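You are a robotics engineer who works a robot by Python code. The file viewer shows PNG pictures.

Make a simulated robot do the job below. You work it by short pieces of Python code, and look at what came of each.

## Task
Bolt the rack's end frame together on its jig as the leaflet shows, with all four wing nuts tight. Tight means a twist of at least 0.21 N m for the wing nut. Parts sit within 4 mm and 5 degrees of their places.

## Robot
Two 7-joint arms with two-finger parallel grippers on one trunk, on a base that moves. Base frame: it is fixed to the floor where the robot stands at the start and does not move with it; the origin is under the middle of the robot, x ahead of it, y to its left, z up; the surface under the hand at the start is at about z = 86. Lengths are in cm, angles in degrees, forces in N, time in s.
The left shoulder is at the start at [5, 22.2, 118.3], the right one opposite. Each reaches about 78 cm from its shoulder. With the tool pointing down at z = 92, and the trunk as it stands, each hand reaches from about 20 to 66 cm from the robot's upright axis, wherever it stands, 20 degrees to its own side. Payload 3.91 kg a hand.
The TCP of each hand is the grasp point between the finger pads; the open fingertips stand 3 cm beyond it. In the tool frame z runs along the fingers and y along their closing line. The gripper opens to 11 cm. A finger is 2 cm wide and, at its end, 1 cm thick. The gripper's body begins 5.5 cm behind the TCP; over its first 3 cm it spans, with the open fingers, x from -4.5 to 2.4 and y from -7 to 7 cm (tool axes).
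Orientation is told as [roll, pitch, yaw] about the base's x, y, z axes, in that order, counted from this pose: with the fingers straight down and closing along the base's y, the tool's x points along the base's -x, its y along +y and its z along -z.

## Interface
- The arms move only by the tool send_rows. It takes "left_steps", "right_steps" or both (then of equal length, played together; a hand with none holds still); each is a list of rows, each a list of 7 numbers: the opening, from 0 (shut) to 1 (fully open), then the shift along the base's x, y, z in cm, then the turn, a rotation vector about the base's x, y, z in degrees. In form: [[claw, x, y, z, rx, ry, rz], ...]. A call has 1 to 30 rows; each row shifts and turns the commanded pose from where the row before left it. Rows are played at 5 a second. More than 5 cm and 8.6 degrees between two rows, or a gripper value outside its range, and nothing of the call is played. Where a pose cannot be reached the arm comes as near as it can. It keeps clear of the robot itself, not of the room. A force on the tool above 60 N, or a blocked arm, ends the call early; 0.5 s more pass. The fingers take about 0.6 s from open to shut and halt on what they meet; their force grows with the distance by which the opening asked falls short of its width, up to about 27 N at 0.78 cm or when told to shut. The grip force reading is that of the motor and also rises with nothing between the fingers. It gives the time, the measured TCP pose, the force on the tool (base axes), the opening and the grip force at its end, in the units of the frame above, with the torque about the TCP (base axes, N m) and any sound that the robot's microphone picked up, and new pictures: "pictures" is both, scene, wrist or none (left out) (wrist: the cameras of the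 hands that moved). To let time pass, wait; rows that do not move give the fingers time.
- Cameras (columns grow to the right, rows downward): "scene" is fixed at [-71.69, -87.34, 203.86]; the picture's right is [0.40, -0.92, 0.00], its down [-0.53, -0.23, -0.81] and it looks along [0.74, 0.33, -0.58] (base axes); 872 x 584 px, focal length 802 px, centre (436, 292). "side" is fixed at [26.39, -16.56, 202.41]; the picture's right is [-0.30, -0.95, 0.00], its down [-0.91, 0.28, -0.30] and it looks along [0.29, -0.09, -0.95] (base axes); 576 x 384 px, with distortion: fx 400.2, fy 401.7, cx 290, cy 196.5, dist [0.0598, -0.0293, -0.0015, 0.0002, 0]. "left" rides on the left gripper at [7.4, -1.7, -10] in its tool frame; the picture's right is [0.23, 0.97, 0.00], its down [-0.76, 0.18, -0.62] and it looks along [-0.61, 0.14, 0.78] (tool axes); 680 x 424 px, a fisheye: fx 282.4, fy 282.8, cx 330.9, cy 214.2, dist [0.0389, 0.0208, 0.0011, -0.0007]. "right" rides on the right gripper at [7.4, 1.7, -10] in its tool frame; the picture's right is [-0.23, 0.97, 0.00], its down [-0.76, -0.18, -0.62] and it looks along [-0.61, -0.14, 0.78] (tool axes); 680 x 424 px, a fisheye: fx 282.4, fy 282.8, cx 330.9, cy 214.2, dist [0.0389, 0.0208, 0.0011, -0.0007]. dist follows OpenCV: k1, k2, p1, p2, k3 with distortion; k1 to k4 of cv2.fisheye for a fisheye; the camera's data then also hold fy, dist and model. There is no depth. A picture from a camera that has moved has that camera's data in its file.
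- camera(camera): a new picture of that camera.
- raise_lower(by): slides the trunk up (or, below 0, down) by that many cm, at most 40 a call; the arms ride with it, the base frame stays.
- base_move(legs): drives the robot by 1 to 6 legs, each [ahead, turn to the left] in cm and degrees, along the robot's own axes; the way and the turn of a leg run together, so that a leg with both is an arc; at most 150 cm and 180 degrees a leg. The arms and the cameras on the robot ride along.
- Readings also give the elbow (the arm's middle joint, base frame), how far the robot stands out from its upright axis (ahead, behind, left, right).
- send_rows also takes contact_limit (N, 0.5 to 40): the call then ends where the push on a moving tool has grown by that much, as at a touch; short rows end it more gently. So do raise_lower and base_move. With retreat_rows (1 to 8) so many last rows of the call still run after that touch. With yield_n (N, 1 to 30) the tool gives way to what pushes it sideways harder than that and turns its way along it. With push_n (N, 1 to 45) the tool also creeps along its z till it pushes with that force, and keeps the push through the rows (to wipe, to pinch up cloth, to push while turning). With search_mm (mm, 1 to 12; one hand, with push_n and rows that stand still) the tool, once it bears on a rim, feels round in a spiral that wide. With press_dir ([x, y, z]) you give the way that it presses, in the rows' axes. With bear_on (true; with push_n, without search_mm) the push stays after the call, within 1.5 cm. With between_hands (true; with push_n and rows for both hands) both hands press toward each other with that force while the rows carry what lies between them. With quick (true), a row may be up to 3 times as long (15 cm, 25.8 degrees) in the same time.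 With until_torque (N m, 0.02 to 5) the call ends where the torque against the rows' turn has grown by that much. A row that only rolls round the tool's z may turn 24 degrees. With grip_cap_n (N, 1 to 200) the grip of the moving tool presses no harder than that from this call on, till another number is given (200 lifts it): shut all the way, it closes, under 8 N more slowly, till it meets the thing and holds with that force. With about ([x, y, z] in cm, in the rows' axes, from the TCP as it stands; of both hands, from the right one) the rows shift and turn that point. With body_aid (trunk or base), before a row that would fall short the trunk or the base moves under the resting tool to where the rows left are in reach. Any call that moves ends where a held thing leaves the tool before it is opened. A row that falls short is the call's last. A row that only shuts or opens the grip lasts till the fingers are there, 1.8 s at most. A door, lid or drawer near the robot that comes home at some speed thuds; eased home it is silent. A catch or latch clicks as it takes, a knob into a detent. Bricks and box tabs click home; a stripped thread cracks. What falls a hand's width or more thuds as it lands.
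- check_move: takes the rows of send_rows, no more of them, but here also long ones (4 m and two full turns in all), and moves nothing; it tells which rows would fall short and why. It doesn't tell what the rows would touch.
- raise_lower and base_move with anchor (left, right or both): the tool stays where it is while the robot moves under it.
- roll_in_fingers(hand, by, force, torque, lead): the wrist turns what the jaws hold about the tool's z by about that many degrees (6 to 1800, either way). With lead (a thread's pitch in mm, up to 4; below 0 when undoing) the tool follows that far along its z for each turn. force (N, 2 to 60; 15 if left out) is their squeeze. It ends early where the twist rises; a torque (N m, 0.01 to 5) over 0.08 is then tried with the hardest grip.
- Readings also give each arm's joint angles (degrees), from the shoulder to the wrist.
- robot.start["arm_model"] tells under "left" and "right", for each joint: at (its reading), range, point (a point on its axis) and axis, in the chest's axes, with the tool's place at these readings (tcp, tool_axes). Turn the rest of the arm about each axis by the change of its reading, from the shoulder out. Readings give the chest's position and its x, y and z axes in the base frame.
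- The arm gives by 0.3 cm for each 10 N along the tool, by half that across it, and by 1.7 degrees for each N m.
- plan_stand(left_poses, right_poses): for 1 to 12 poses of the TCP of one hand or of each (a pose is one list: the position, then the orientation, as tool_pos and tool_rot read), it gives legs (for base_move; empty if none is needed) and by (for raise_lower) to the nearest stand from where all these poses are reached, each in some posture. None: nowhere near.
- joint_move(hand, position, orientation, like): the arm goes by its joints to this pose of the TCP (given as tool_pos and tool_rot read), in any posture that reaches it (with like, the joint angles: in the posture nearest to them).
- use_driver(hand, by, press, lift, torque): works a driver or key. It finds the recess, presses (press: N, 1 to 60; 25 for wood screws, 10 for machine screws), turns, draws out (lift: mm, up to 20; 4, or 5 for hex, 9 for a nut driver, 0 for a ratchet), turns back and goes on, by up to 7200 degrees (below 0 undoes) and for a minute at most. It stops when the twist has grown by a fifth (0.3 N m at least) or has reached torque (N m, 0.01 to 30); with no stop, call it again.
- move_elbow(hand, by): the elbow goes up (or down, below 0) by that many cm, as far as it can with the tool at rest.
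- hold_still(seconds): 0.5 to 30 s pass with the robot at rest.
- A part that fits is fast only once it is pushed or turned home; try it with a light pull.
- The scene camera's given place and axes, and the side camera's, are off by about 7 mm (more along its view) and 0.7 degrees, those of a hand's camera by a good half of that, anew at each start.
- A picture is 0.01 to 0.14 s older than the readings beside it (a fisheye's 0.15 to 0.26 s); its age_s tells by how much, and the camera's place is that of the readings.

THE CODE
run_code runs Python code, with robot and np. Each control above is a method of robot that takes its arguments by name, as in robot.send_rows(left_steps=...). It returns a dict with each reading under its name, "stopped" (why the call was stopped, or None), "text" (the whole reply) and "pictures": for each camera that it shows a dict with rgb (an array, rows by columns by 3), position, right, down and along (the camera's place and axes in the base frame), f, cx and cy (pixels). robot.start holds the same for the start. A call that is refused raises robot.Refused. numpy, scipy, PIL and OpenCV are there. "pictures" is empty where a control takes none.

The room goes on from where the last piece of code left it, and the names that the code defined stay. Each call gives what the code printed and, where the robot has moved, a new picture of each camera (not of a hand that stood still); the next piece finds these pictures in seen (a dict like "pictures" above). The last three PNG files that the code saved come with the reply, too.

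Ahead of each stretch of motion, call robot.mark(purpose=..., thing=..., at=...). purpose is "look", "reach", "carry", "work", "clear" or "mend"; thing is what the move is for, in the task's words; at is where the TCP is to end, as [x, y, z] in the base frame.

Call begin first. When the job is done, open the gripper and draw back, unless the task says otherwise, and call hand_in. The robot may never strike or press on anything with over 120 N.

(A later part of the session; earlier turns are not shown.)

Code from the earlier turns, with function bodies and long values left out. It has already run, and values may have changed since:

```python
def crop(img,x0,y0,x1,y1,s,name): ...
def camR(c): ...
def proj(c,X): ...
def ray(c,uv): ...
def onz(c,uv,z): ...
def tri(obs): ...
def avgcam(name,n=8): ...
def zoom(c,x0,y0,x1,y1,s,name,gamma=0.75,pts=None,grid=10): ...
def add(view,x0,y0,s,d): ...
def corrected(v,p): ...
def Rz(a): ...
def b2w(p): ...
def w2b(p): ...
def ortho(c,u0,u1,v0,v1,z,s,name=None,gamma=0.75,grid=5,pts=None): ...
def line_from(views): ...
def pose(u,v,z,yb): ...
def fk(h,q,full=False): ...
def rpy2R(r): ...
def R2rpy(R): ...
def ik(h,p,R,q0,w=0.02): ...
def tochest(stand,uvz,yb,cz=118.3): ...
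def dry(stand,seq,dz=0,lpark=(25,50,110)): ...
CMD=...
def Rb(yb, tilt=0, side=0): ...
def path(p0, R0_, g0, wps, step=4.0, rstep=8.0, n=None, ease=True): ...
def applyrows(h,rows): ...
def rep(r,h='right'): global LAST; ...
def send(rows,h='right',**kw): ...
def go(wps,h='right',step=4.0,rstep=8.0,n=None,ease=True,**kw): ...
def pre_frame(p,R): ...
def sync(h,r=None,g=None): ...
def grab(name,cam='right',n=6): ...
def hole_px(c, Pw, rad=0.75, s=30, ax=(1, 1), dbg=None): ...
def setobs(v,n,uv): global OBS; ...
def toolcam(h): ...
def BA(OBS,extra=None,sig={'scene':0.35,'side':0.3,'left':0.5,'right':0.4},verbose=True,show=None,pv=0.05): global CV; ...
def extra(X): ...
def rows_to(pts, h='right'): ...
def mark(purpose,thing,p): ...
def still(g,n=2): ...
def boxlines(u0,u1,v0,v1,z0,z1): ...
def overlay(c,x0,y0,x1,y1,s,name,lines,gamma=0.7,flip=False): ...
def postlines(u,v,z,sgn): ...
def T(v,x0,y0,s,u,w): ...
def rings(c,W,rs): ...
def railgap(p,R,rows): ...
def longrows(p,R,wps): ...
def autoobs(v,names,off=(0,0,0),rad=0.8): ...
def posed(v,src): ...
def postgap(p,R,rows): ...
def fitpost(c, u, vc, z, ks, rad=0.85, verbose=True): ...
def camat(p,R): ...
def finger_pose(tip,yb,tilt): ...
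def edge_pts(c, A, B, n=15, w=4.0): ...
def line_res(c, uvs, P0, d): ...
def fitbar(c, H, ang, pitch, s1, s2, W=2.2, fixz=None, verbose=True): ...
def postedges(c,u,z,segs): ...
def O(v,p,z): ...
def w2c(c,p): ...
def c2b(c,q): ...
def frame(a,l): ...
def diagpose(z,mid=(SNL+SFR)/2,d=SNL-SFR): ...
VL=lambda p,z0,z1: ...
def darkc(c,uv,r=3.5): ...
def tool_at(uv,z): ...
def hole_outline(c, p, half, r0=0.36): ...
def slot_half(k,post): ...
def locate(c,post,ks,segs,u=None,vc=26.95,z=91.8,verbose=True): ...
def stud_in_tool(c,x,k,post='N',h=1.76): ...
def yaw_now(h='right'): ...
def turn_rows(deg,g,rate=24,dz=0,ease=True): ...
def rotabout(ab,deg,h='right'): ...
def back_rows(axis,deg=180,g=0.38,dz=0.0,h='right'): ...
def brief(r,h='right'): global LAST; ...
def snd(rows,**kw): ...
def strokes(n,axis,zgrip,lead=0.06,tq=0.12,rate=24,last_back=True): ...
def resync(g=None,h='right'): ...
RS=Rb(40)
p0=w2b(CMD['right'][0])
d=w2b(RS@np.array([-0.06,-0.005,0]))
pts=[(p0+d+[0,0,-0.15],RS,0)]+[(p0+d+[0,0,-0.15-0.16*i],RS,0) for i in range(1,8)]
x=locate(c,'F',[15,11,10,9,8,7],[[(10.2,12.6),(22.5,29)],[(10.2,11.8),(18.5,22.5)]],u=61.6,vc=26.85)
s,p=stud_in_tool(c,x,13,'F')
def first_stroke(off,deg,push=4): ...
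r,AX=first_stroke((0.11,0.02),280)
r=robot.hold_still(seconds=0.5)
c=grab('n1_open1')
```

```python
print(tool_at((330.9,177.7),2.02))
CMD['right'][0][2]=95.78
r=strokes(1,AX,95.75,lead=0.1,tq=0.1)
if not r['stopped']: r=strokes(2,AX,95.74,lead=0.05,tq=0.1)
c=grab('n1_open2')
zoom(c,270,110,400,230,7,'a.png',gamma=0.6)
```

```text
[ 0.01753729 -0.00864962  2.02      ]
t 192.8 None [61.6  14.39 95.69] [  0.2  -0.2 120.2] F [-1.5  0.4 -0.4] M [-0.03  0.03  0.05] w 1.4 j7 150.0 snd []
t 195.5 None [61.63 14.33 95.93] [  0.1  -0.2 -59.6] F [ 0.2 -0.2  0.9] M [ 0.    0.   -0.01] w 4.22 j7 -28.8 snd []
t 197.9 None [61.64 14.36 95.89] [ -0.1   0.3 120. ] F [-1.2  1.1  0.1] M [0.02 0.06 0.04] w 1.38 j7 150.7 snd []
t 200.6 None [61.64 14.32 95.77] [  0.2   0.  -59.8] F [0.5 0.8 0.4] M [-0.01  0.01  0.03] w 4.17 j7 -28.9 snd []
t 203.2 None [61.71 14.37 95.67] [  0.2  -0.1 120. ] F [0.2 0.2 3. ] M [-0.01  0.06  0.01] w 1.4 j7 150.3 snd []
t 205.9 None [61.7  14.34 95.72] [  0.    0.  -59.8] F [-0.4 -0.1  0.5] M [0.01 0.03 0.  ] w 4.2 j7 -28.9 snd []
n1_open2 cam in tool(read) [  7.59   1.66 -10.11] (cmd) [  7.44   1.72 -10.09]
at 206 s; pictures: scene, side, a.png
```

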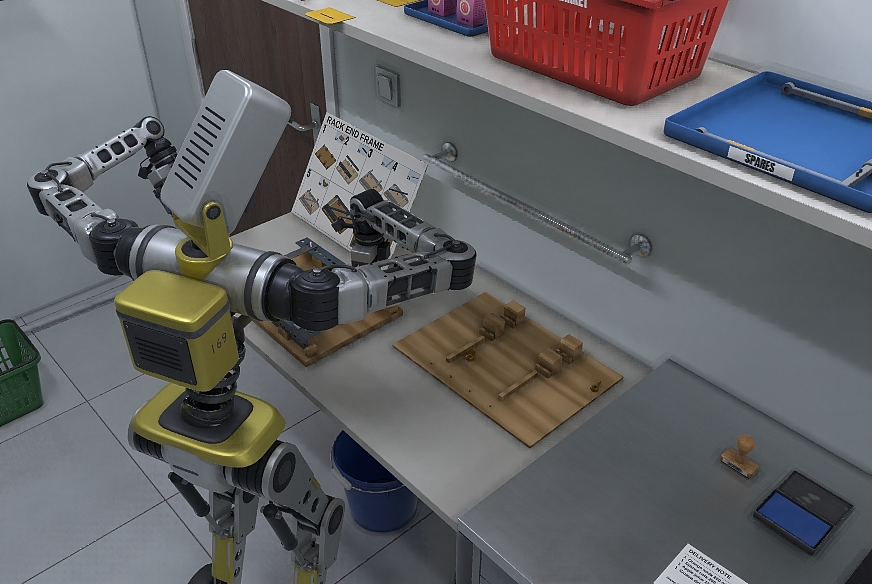

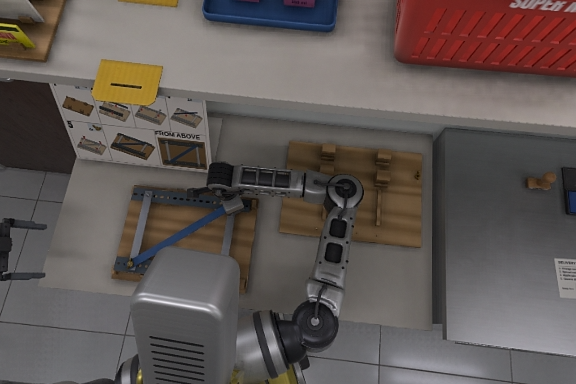

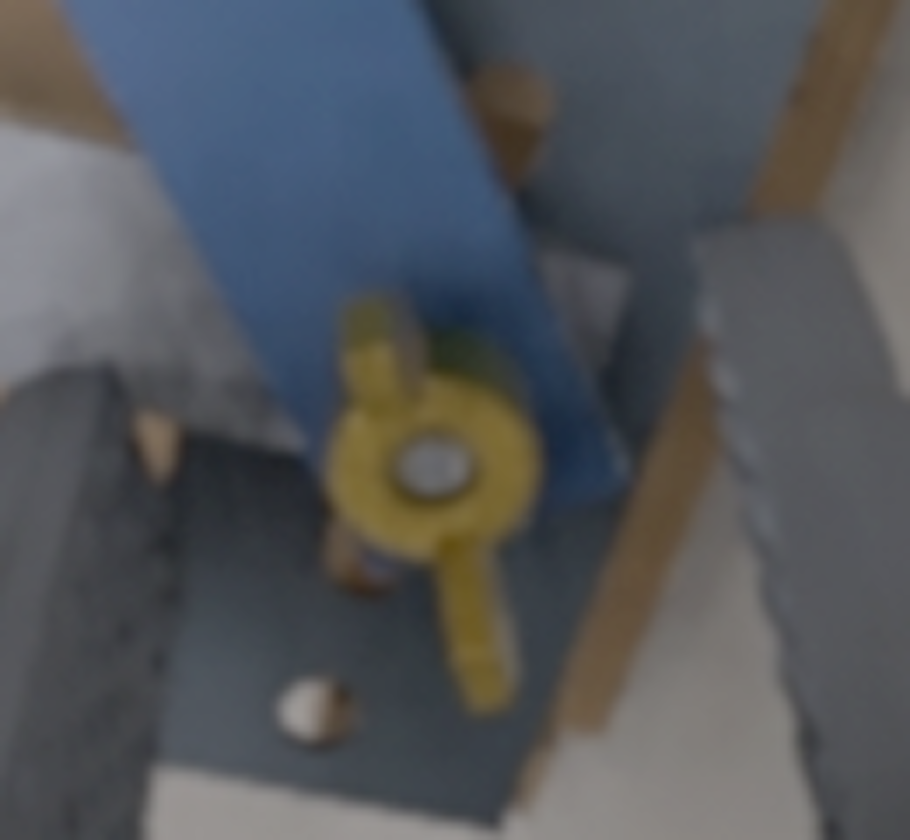

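```python
r=strokes(5,AX,95.72,lead=0.05,tq=0.1)
if r['stopped']: resync(0)
c=grab('n1_seat')
zoom(c,270,110,400,230,7,'a.png',gamma=0.6)
```

```text
t 208.5 None [61.72 14.34 95.65] [  0.1   0.1 120.2] F [0.2 0.4 0.3] M [-0.02  0.05  0.02] w 1.38 j7 150.2 snd []
t 211.2 None [61.59 14.26 95.78] [  0.2   0.  -59.6] F [-0.  -0.7 -0.6] M [ 0.02  0.03 -0.02] w 4.19 j7 -28.9 snd []
t 213.7 None [61.4  14.42 95.75] [ -0.1  -0.1 120.4] F [ 0.3  0.  -0.5] M [ 0.   -0.05  0.07] w 1.43 j7 150.2 snd []
t 216.6 None [61.38 14.41 95.76] [  0.    0.2 -59.4] F [0.4 0.5 0.8] M [0.01 0.   0.  ] w 4.19 j7 -29.3 snd []
t 219.1 None [61.41 14.38 95.75] [  0.   -0.1 120. ] F [-0.4 -0.7  2.5] M [-0.01 -0.    0.01] w 1.4 j7 150.2 snd []
t 221.8 None [61.72 14.3  95.57] [  0.1  -0.1 -59.6] F [-0.6 -0.3 -0.9] M [0.02 0.02 0.  ] w 4.18 j7 -29.1 snd []
t 223.9 stopped in row 8 (right hand): the torque grew by the amount asked; the commanded pose is now the measured one [61.64 14.34 95.73] [  -0.1   -0.1 -165.8] F [ 0.5  0.3 -0.4] M [-0.04 -0.02 -0.07] w 1.32 j7 76.4 snd []
n1_seat cam in tool(read) [  7.36   1.48 -10.  ] (cmd) [  7.36   1.48 -10.  ]
at 224 s; pictures: scene, right, side, a.png
```

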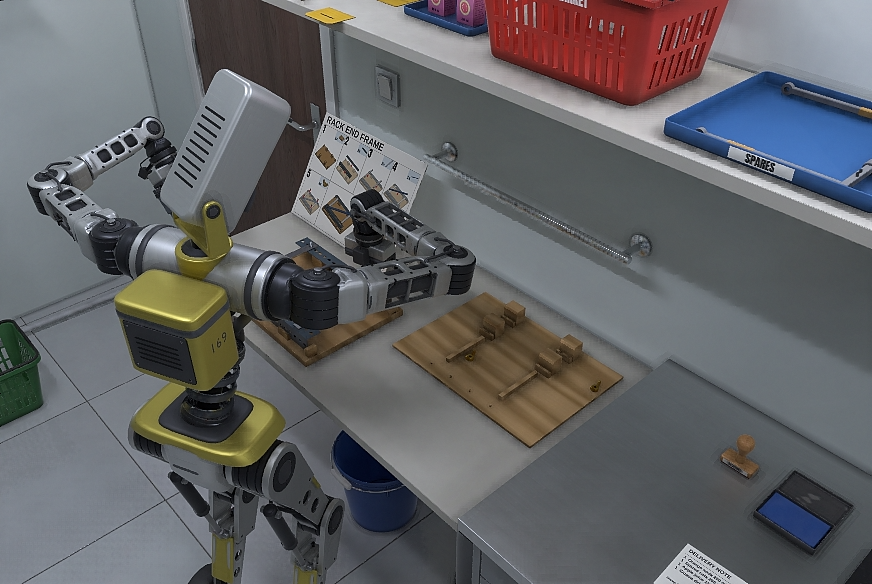

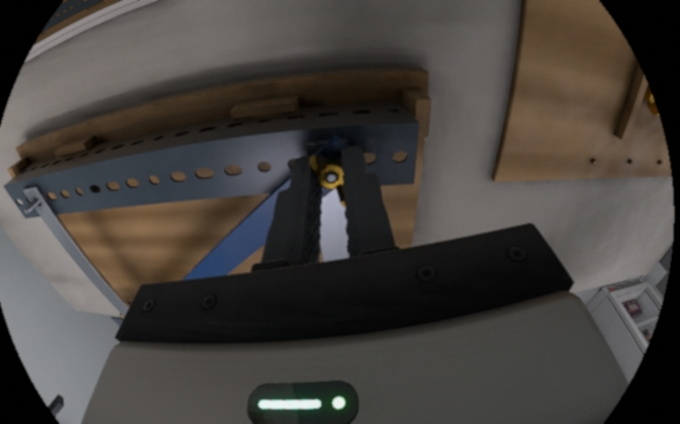

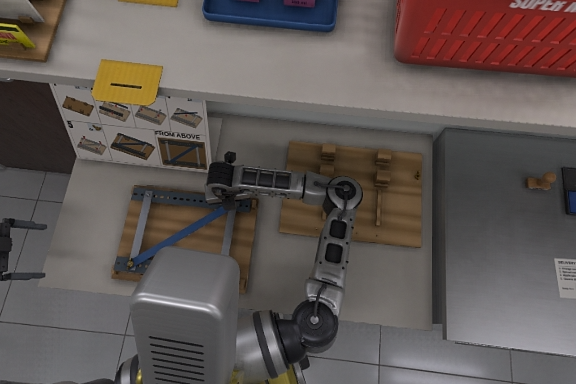

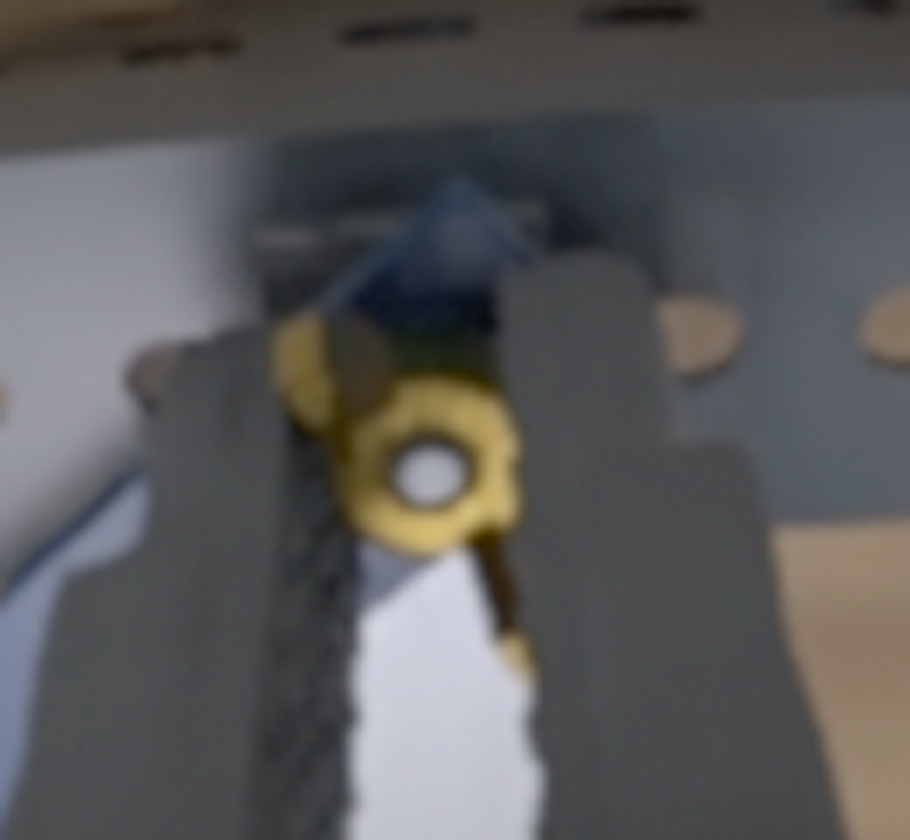

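```python
r=snd([[0,0,0,0,0,0,-3.0]]*28,until_torque=0.36)
if r['stopped']: resync(0)
c=grab('n1_tight')
zoom(c,270,110,400,230,7,'a.png',gamma=0.6)
```

```text
t 229.7 stopped in row 12 (right hand): the torque grew by the amount asked; the commanded pose is now the measured one [61.6  14.35 95.73] [  0.1  -0.1 162.2] F [ 0.1 -0.5  0. ] M [-0.   -0.02  0.01] w 1.33 j7 108.4 snd []
n1_tight cam in tool(read) [ 7.23  1.59 -9.94] (cmd) [ 7.23  1.59 -9.94]
at 230 s; pictures: scene, right, side, a.png
```

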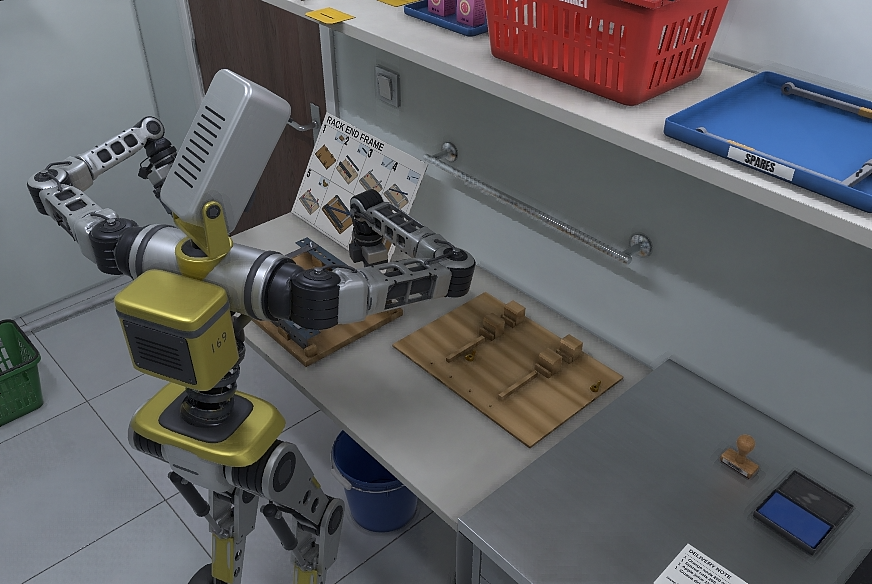

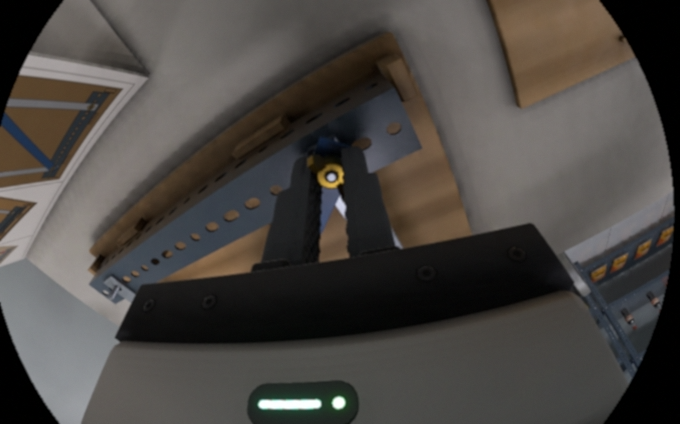

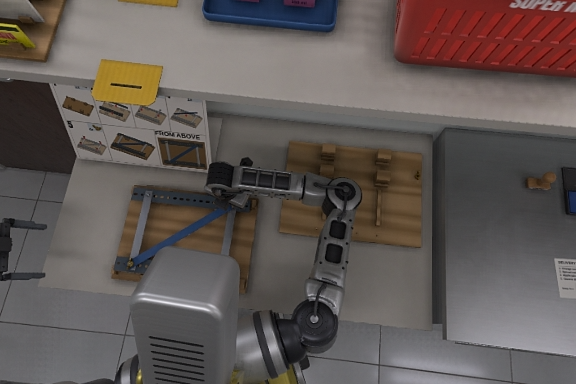

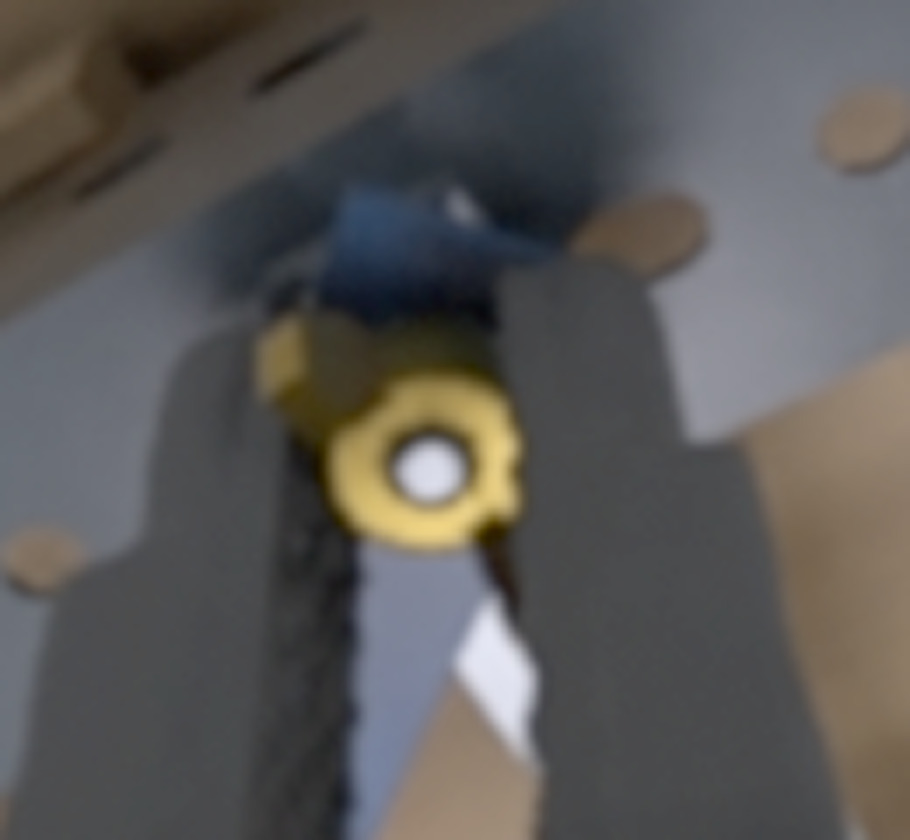

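```python
r=snd([[0,0,0,0,0,0,-2.0]]*18,until_torque=0.34)
if r['stopped']: resync(0)
```

```text
t 230.5 stopped in row 3 (right hand): the torque grew by the amount asked; the commanded pose is now the measured one [61.6  14.34 95.73] [  0.1   0.  160.8] F [-0.1  0.4  0.2] M [ 0.   -0.01 -0.04] w 1.33 j7 109.7 snd []
at 231 s; pictures: scene, side
```

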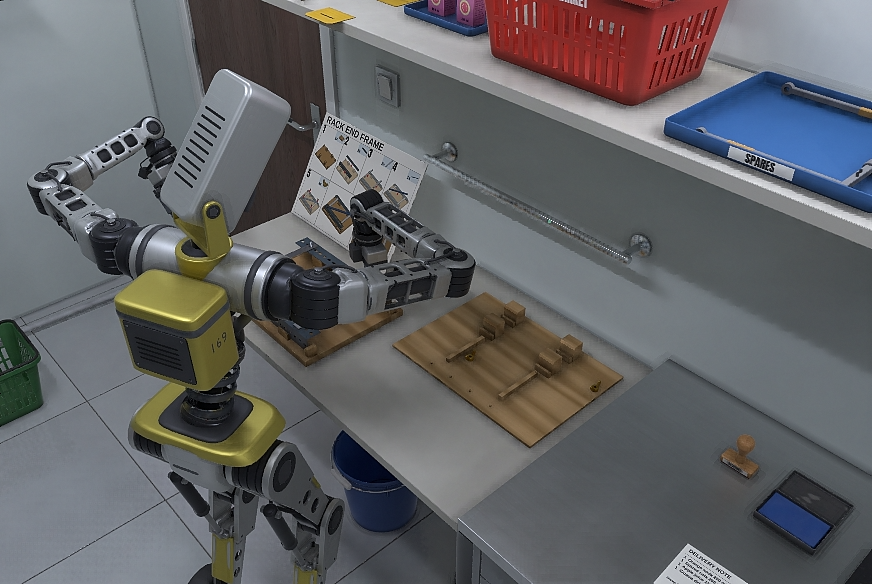

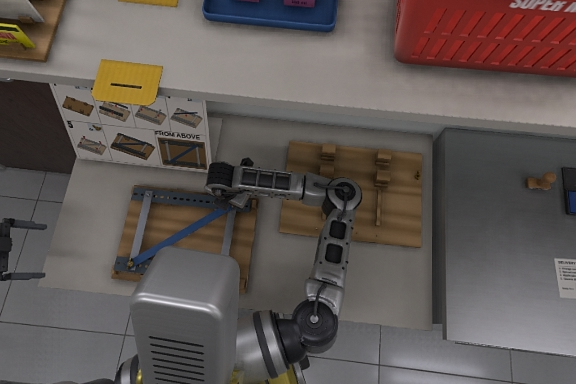

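```python
p0=w2b(CMD['right'][0]); R3=Rb(-178)
pN3=np.array([65.58,-15.0,89.92])
wps=[(p0+[0,0,2.4],CMD['right'][1],0.3),(p0+[0.6,-5,3.4],Rb(-195),0.28),(pN3+[-0.3,4,6.0],Rb(-180),0.19),(pN3+[0,0,2.3],R3,0.19)]
ck=robot.check_move(right_steps=longrows(CMD['right'][0],CMD['right'][1],wps)); print(ck['text'][:400])
mark('clear','second wing nut',p0+[0,0,2.4])
r=snd([[0.3,0,0,0,0,0,0]])
mark('reach','third wing nut',pN3)
r=go(wps,step=4.5,pictures='none')
r=robot.hold_still(seconds=0.5); rep(r)
c=grab('n3_hover')
zoom(c,270,90,400,210,7,'a.png',gamma=0.6)
ortho(c,60,72,-21,-9,87.9,70,'b.png',gamma=0.6,grid=1)
```

```text
every row is in reach
t 231.1 None [61.6  14.34 95.73] [  0.    0.  160.8] F [ 0.2 -0.4 -0.1] M [-0.01 -0.04  0.  ] w 3.35 j7 109.7 snd []
t 233.3 stopped: None | bench [ 65.61 -15.01  92.21] rpy [   0.     0.  -177.9] cmd [ 65.58 -15.    92.22] [   0.    0. -178.]
   F [ 0.2  0.2 -0.4] M [-0.01  0.02 -0.02] w 2.13 gf 0.1 q [63.5, 86.9, -76.4, 112.9, -96.3, 78.7, 49.2] elb [ 47. -36. 117.] chest [18.71, 0.23, 118.19]
    ["right joints allow a turn about the tool's z of: [120.0, -220.0]", 'stops so far: 1']
t 233.8 stopped: None | bench [ 65.62 -14.98  92.2 ] rpy [   0.     0.  -177.9] cmd [ 65.58 -15.    92.22] [   0.    0. -178.]
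   F [0.  0.2 0.9] M [0.02 0.01 0.03] w 2.13 gf 0.1 q [63.5, 86.8, -76.4, 113.0, -96.5, 78.7, 49.3] elb [ 47. -36. 117.] chest [18.72, 0.23, 118.19]
    ['stops so far: 1']
n3_hover cam in tool(read) [ 7.34  1.62 -9.93] (cmd) [ 7.39  1.6  -9.91]
at 234 s; pictures: scene, right, side, a.png, b.png
```

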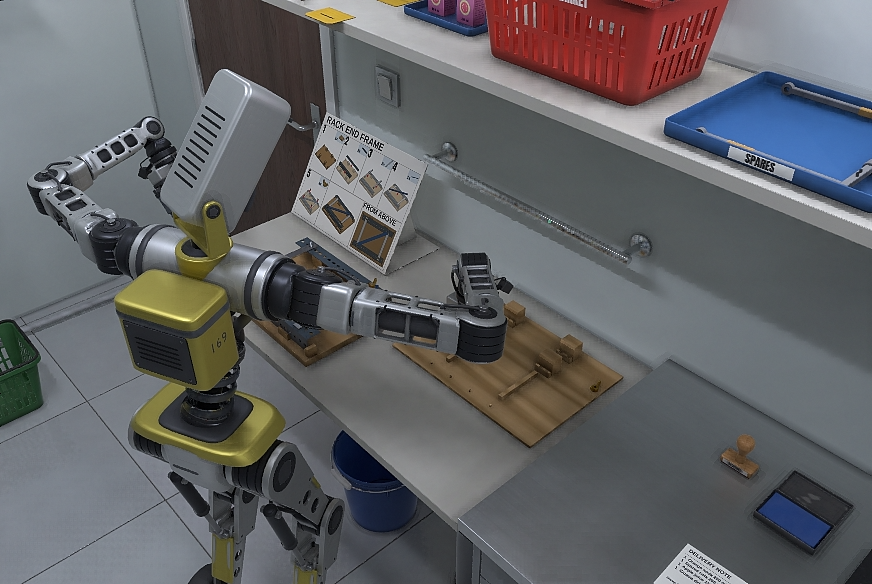

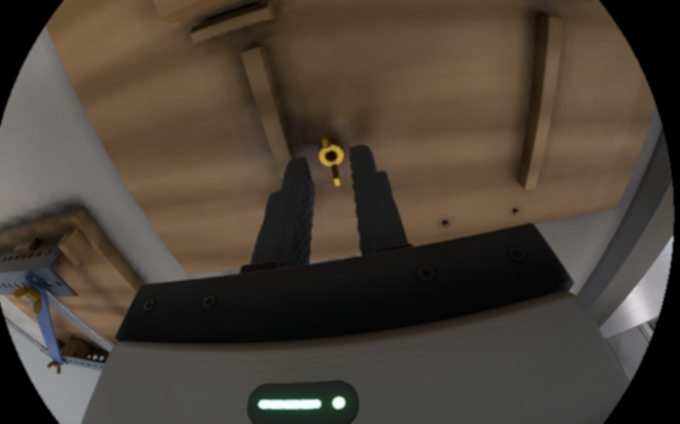

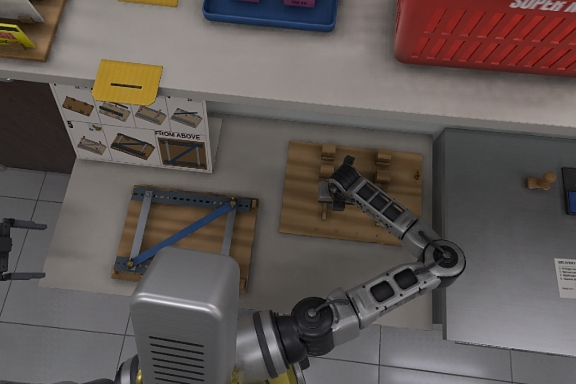

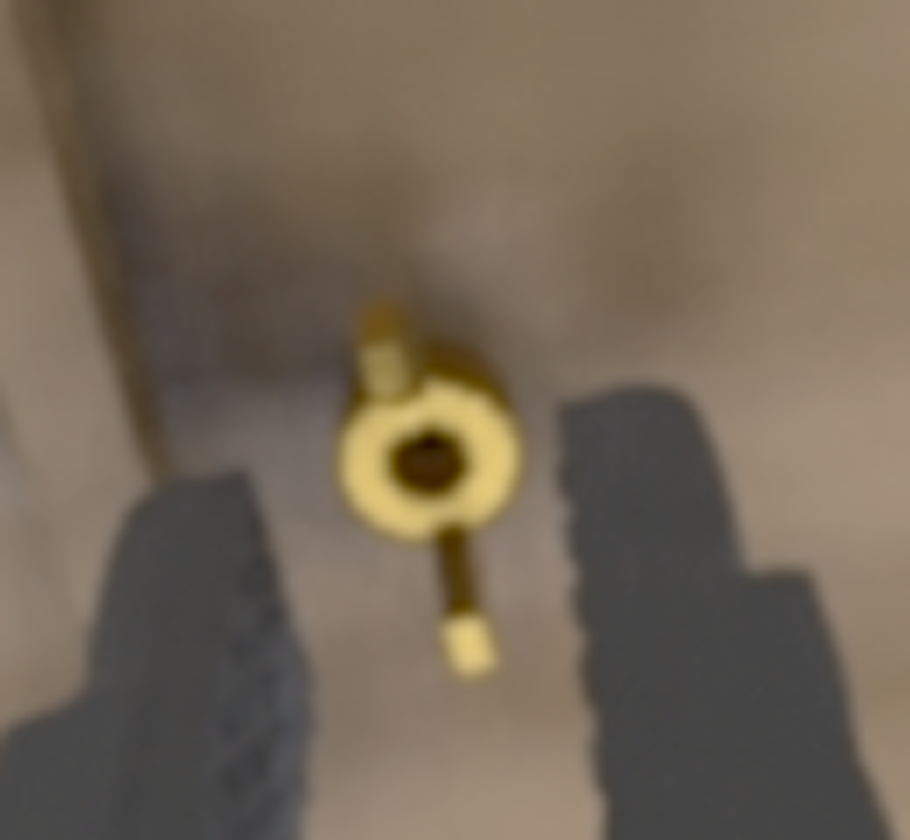

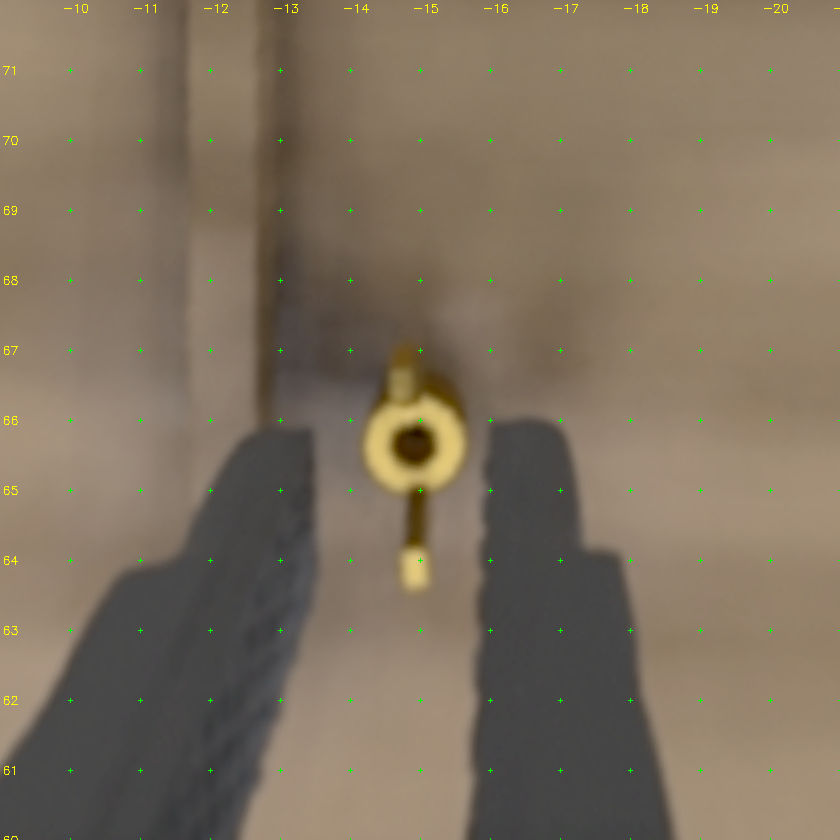

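```python
print(tool_at((331.3,156.0),4.66))
pN3=np.array([65.55,-15.05,89.9])
RS=Rb(0); pS=np.array([41.62,14.52,97.15])
wps=[(pN3+[0,0,2.2],R3,0),(pN3+[-3,2.5,7.5],Rb(-150),0),([45.5,9,99.6],Rb(-50),0),(pS+[0,0,1.5],Rb(-8),0),(pS,RS,0)]
ck=robot.check_move(right_steps=longrows(CMD['right'][0],CMD['right'][1],[(pN3,R3,0)]+wps+[(pS+[0,0,-1],Rb(-20),0),(pS+[0,0,-1.6],Rb(-110),0),(pS+[0,0,-1.9],Rb(-200),0),(pS+[0,0,-1.9],Rb(-110),0.38),(pS+[0,0,-1.9],Rb(-20),0.38)])); print(ck['text'][:400])
assert ck['text'].startswith('every')
r=go([(pN3,R3,0.19)],step=1.0,contact_limit=4,pictures='none')
assert not r['stopped']
r=snd([[0,0,0,0,0,0,0]])
assert 1.25<r['right_grip_width']<1.5
mark('carry','third wing nut',pS+[0,0,-1.1])
r=go(wps,step=4.0,pictures='none')
r=robot.hold_still(seconds=0.5); rep(r)
c=grab('n3_NR')
zoom(c,270,100,400,220,7,'a.png',gamma=0.6)
ortho(c,35,48,8,34,91.8,40,'b.png',gamma=0.6,grid=2)
```

```text
[-0.12068709 -0.01906274  4.66      ]
every row is in reach
t 235.2 stopped: None | bench [ 65.5  -15.06  89.76] rpy [   0.1    0.  -177.9] cmd [ 65.55 -15.05  89.9 ] [   0.    0. -178.]
   F [ 0.6 -0.5  0.5] M [ 0.02  0.02 -0.02] w 2.13 gf 0.1 q [60.9, 85.9, -78.1, 111.9, -98.5, 74.9, 49.7] elb [ 47. -36. 117.] chest [18.72, 0.22, 118.19]
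    ["right joints allow a turn about the tool's z of: [120.0, -220.0]", 'stops so far: 1']
t 235.8 None [ 65.51 -15.07  89.76] [   0.1    0.  -177.9] F [-0.5 -0.4 -0.9] M [-0.01 -0.01 -0.01] w 1.4 j7 49.7 snd []
t 241.2 stopped: None | bench [41.62 14.55 97.04] rpy [-0.  -0.1  0.1] cmd [41.62 14.52 97.15] [-0.  0.  0.]
   F [ 0.9 -0.5 -0.2] M [-0.03 -0.01  0.02] w 1.4 gf 27.0 q [80.6, 22.8, -86.9, 133.0, -96.8, 95.5, -45.6] elb [ 60.  -8. 114.] chest [18.89, 0.26, 117.93]
    ["right joints allow a turn about the tool's z of: [220.0, -120.0]", 'stops so far: 1']
t 241.7 stopped: None | bench [41.62 14.55 97.04] rpy [0.1 0.1 0.1] cmd [41.62 14.52 97.15] [-0.  0.  0.]
   F [ 0.3  0.5 -0.4] M [-0.    0.01  0.01] w 1.4 gf 26.3 q [80.6, 22.7, -86.9, 133.0, -96.8, 95.5, -45.5] elb [ 60.  -8. 114.] chest [18.9, 0.26, 117.93]
    ['stops so far: 1']
n3_NR cam in tool(read) [  7.27   1.75 -10.09] (cmd) [  7.25   1.75 -10.  ]
at 242 s; pictures: scene, right, side, a.png, b.png
```

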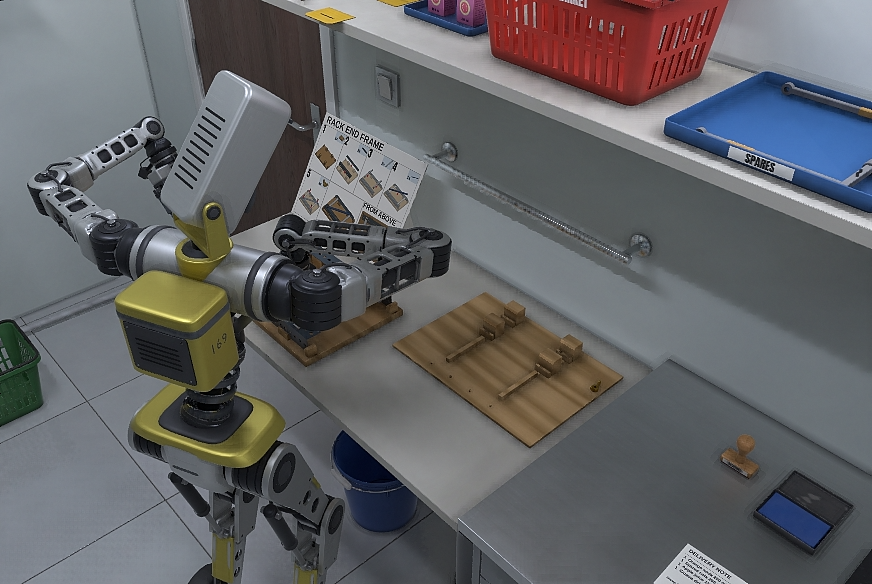

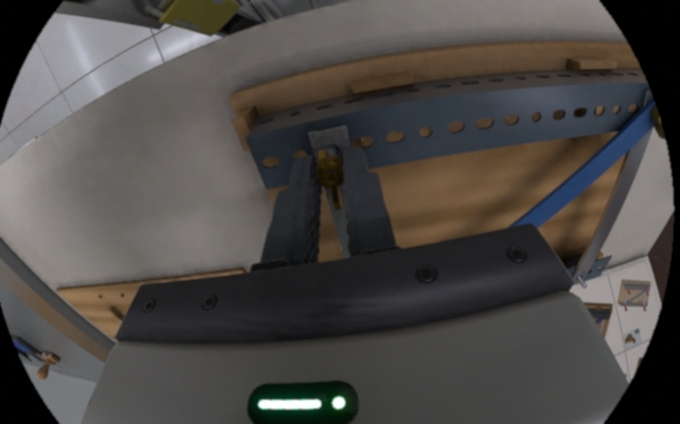

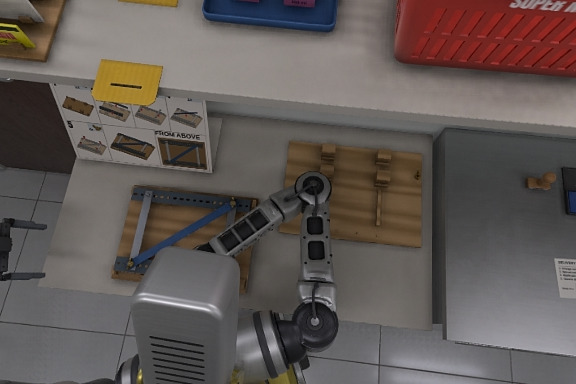

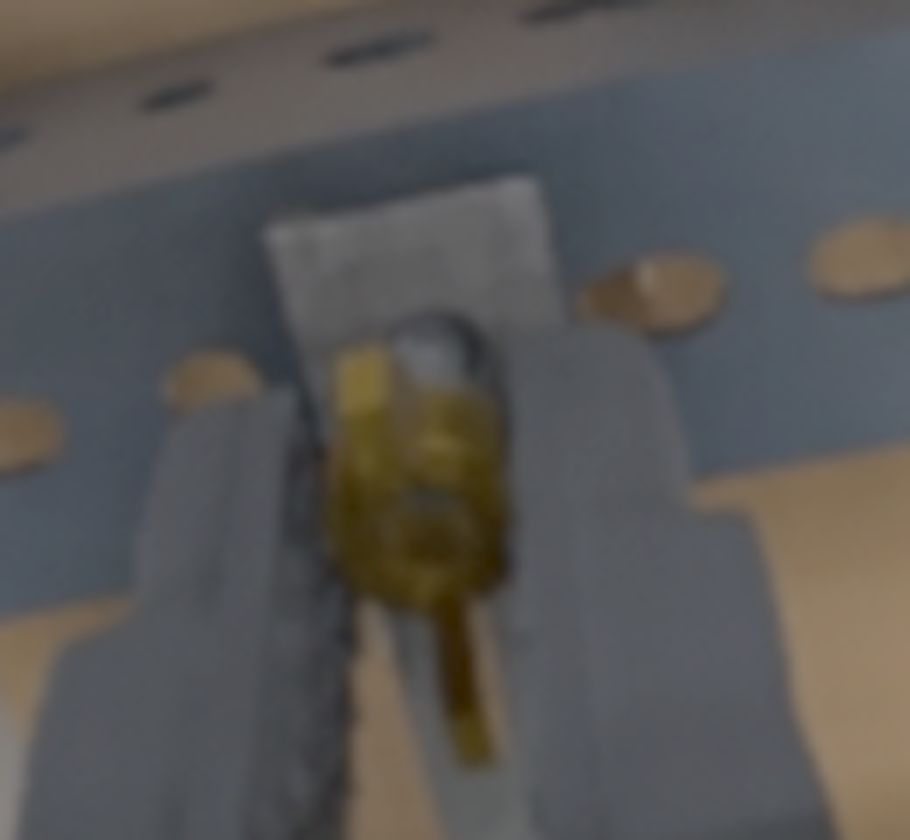

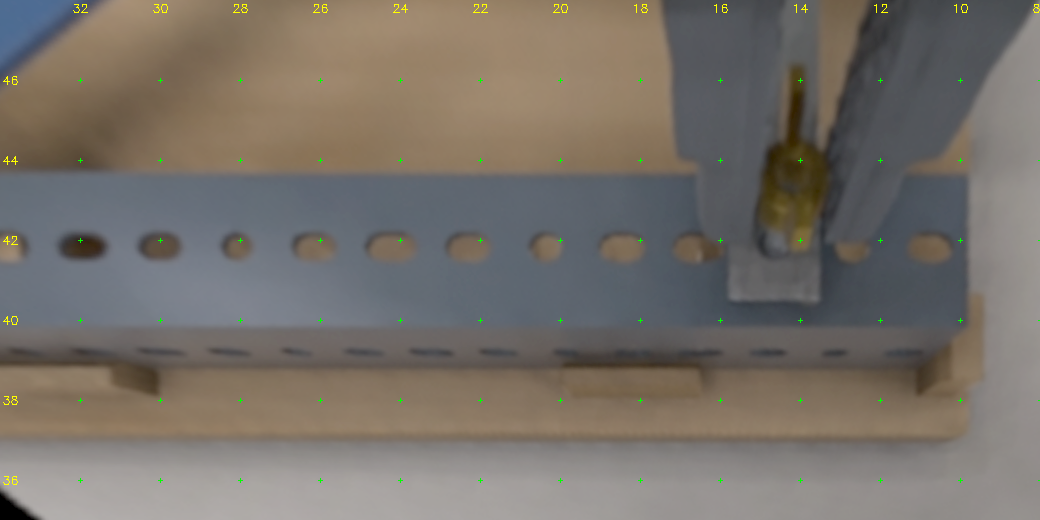

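```python
x=locate(c,'N',[15,11,10,9,8,7,6,5,4],[[(10.5,13),(16.5,33)],[(10.2,11),(17.5,33)]],u=41.75,vc=26.95)
s,p=stud_in_tool(c,x,13,'N'); print(s,p)
print('nut',tool_at((270+424/7,100+524/7),2.24),tool_at((270+424/7,100+524/7),2.34))
zoom(c,290,130,370,220,10,'b.png',gamma=0.5,pts=proj(c,b2w(np.array([p,p-[0,0,1.44],p-[0,0,1.76]]))))
```

```text
post [41.68 27.01 91.96  0.06  0.  ] v res [-0.02  0.   -0.01  0.01  0.01  0.01  0.   -0.   -0.  ] u res [0.07 0.07 0.09 0.08 0.09 0.08 0.08 0.08 0.07] edge rms 0.14
[0.05859832 0.03665931 3.43288332] [41.72793856 14.62781526 93.72026299]
nut [ 0.05365193 -0.01735448  2.24      ] [-0.00425333 -0.03102329  2.34      ]
at 242 s; pictures: b.png
```

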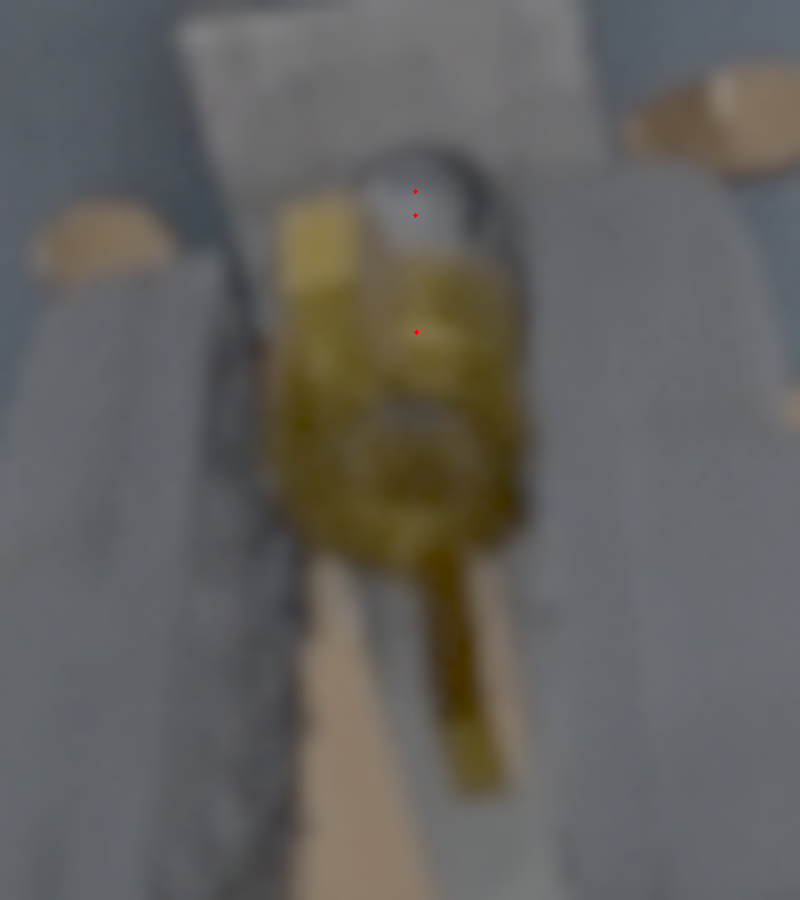

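```python
p0=w2b(CMD['right'][0]); d=w2b(RS@np.array([0.0,0.02,0]))
pts=[(p0+d+[0,0,-0.25],RS,0)]+[(p0+d+[0,0,-0.25-0.17*i],RS,0) for i in range(1,9)]
r=send(rows_to(pts),contact_limit=3,pictures='none')
r=robot.hold_still(seconds=0.5); rep(r)
c=grab('n3_NR1')
zoom(c,270,110,400,230,7,'a.png',gamma=0.6)
x=locate(c,'N',[15,11,10,9,8,7,6,5,4],[[(10.5,13),(16.5,33)],[(10.2,11),(17.5,33)]],u=41.75,vc=26.95)
s,p=stud_in_tool(c,x,13,'N'); print(s,p)
```

```text
t 244.1 stopped: stopped in row 9 (right hand): the force on the tool changed by as much as was asked; the commanded pose now lies on the row's line, as far along as the tool got | bench [41.63 14.56 95.66] rpy [ 0.   0.1 -0. ] cmd [41.62 14.54 95.54] [ 0.  0. -0.]
   F [-0.8 -0.1  0.7] M [-0.03 -0.   -0.01] w 1.4 gf 27.4 q [79.2, 22.9, -88.9, 132.6, -99.5, 94.5, -46.0] elb [ 60.  -8. 113.] chest [18.9, 0.26, 117.93]
    ["right joints allow a turn about the tool's z of: [220.0, -120.0]", 'stops so far: 1', "stopped in row 9 (right hand): the force on the tool changed by as much as was asked; the commanded pose now lies on the row's line, as far along as the tool got"]
t 244.6 stopped: None | bench [41.63 14.56 95.66] rpy [ 0.   0.1 -0. ] cmd [41.62 14.54 95.54] [ 0.  0. -0.]
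   F [ 0.6  0.9 -0.2] M [-0.09  0.03 -0.01] w 1.4 gf 27.2 q [79.2, 22.9, -88.9, 132.6, -99.5, 94.5, -46.0] elb [ 60.  -8. 113.] chest [18.9, 0.26, 117.93]
    ['stops so far: 1']
n3_NR1 cam in tool(read) [ 7.37  1.74 -9.89] (cmd) [  7.33   1.77 -10.02]
post [41.62 26.99 91.74  0.02  0.05] v res [-0.02 -0.01 -0.    0.    0.01  0.01  0.01 -0.    0.  ] u res [-0.01  0.01  0.03  0.04  0.04  0.04  0.04  0.05  0.04] edge rms 0.15
[0.0108455  0.04019471 2.06838234] [41.67467944 14.61091731 93.49257281]
at 245 s; pictures: scene, right, side, a.png
```

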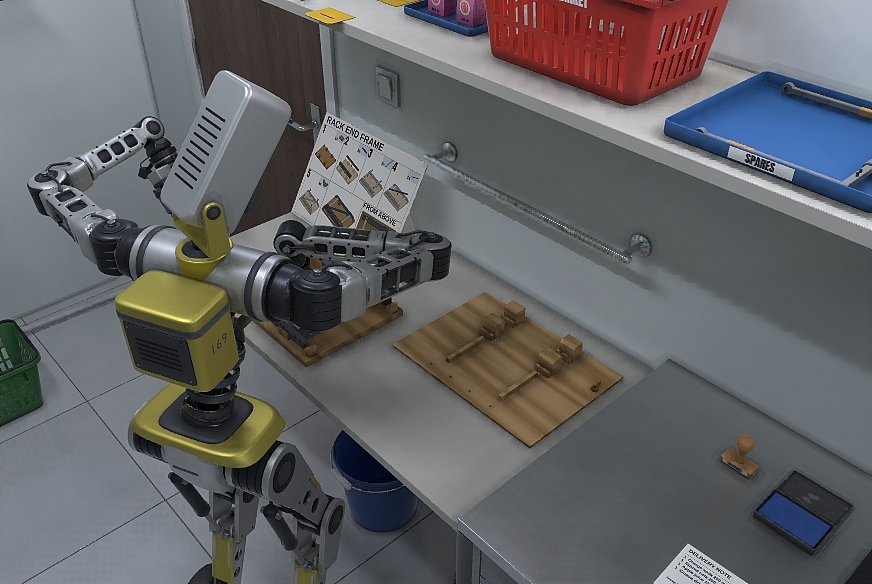

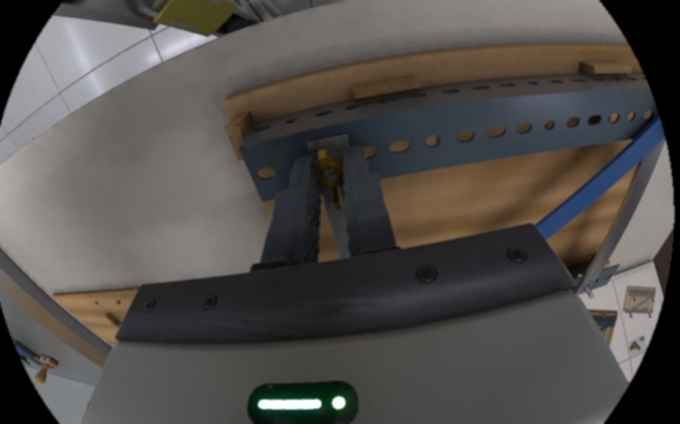

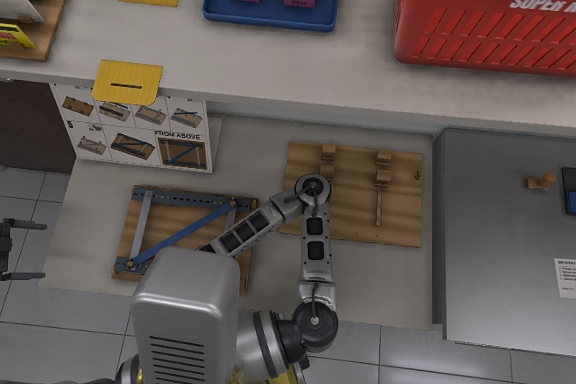

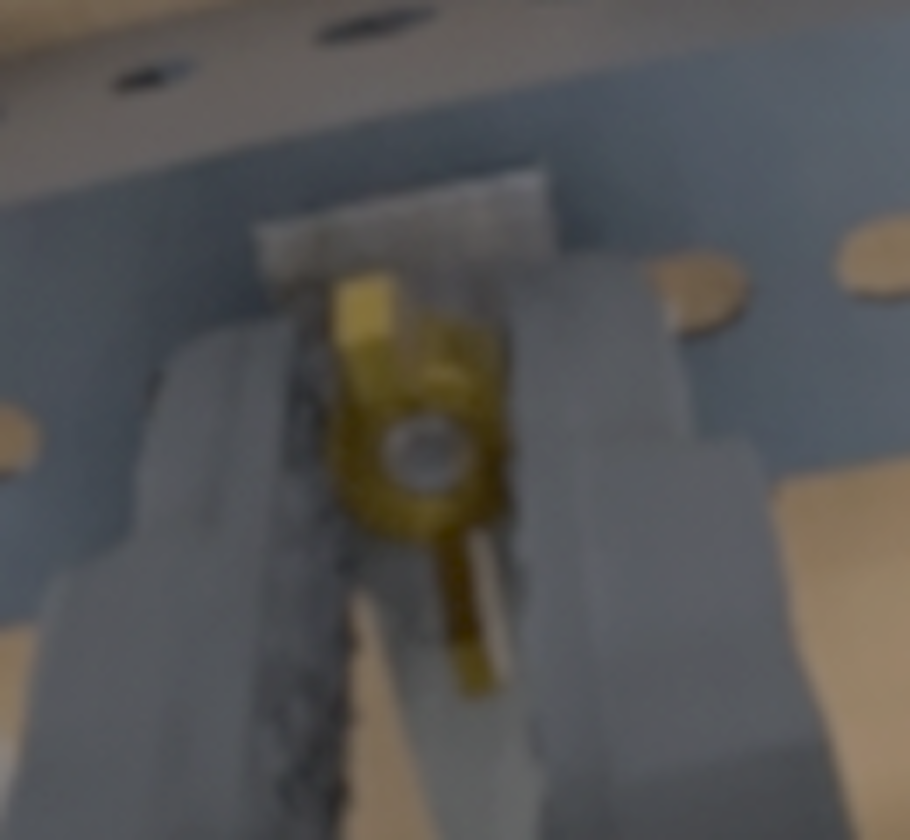

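```python
CMD['right'][0][2]=95.66
mark('work','third wing nut',[41.62,14.55,95.4])
r,AX=first_stroke((0.02,0.02),200); print(AX)
assert not r['stopped']
CMD['right'][0][2]-=0.04
r=snd(back_rows(AX,dz=95.47-CMD['right'][0][2]))
c=grab('n3_open1')
zoom(c,270,110,400,230,7,'a.png',gamma=0.6)
x=locate(c,'N',[15,11,10,9,8,7,6,5,4],[[(10.5,13),(16.5,33)],[(19,33)]],u=41.7,vc=26.95)
s,p=stud_in_tool(c,x,13,'N'); print(s,p)
```

```text
t 247.3 None [41.47 14.64 95.58] [  0.   -0.2 160.2] F [-1.5 -2.1  3.2] M [-0.04 -0.01  0.05] w 1.4 j7 150.5 snd []
[41.6  14.56]
t 250.0 None [41.62 14.62 95.54] [ -0.1   0.1 -19.5] F [-0.3  0.5 -1.2] M [-0.05  0.01  0.  ] w 4.19 j7 -25.8 snd []
n3_open1 cam in tool(read) [  7.42   1.71 -10.06] (cmd) [  7.42   1.73 -10.14]
Traceback (most recent call last):
  File "code105", line 9, in <module>
    x=locate(c,'N',[15,11,10,9,8,7,6,5,4],[[(10.5,13),(16.5,33)],[(19,33)]],u=41.7,vc=26.95)
  File "code77", line 26, in locate
    H=[hole_outline(c,[u,vc+(6.5-k)*PITCH,z],slot_half(k,post)) for k in ks]
       ~~~~~~~~~~~~^^^^^^^^^^^^^^^^^^^^^^^^^^^^^^^^^^^^^^^^^^^^
  File "code77", line 18, in hole_outline
    s_=least_squares(f,[p[0],p[1],r0,half+1e-3],loss='soft_l1',f_scale=0.02); p[:2]=s_.x[:2]
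  File "code77", line 17, in f
    dv=np.maximum(np.abs(pts[:,1]-x[1])-max(x[3],0),0); return np.r_[(np.hypot(pts[:,0]-x[0],dv)-x[2])*wts,(x[3]-half)*0.1]
                         ~~~^^^^^
IndexError: too many indices for array: array is 1-dimensional, but 2 were indexed
at 250 s; pictures: scene, right, side, a.png
```

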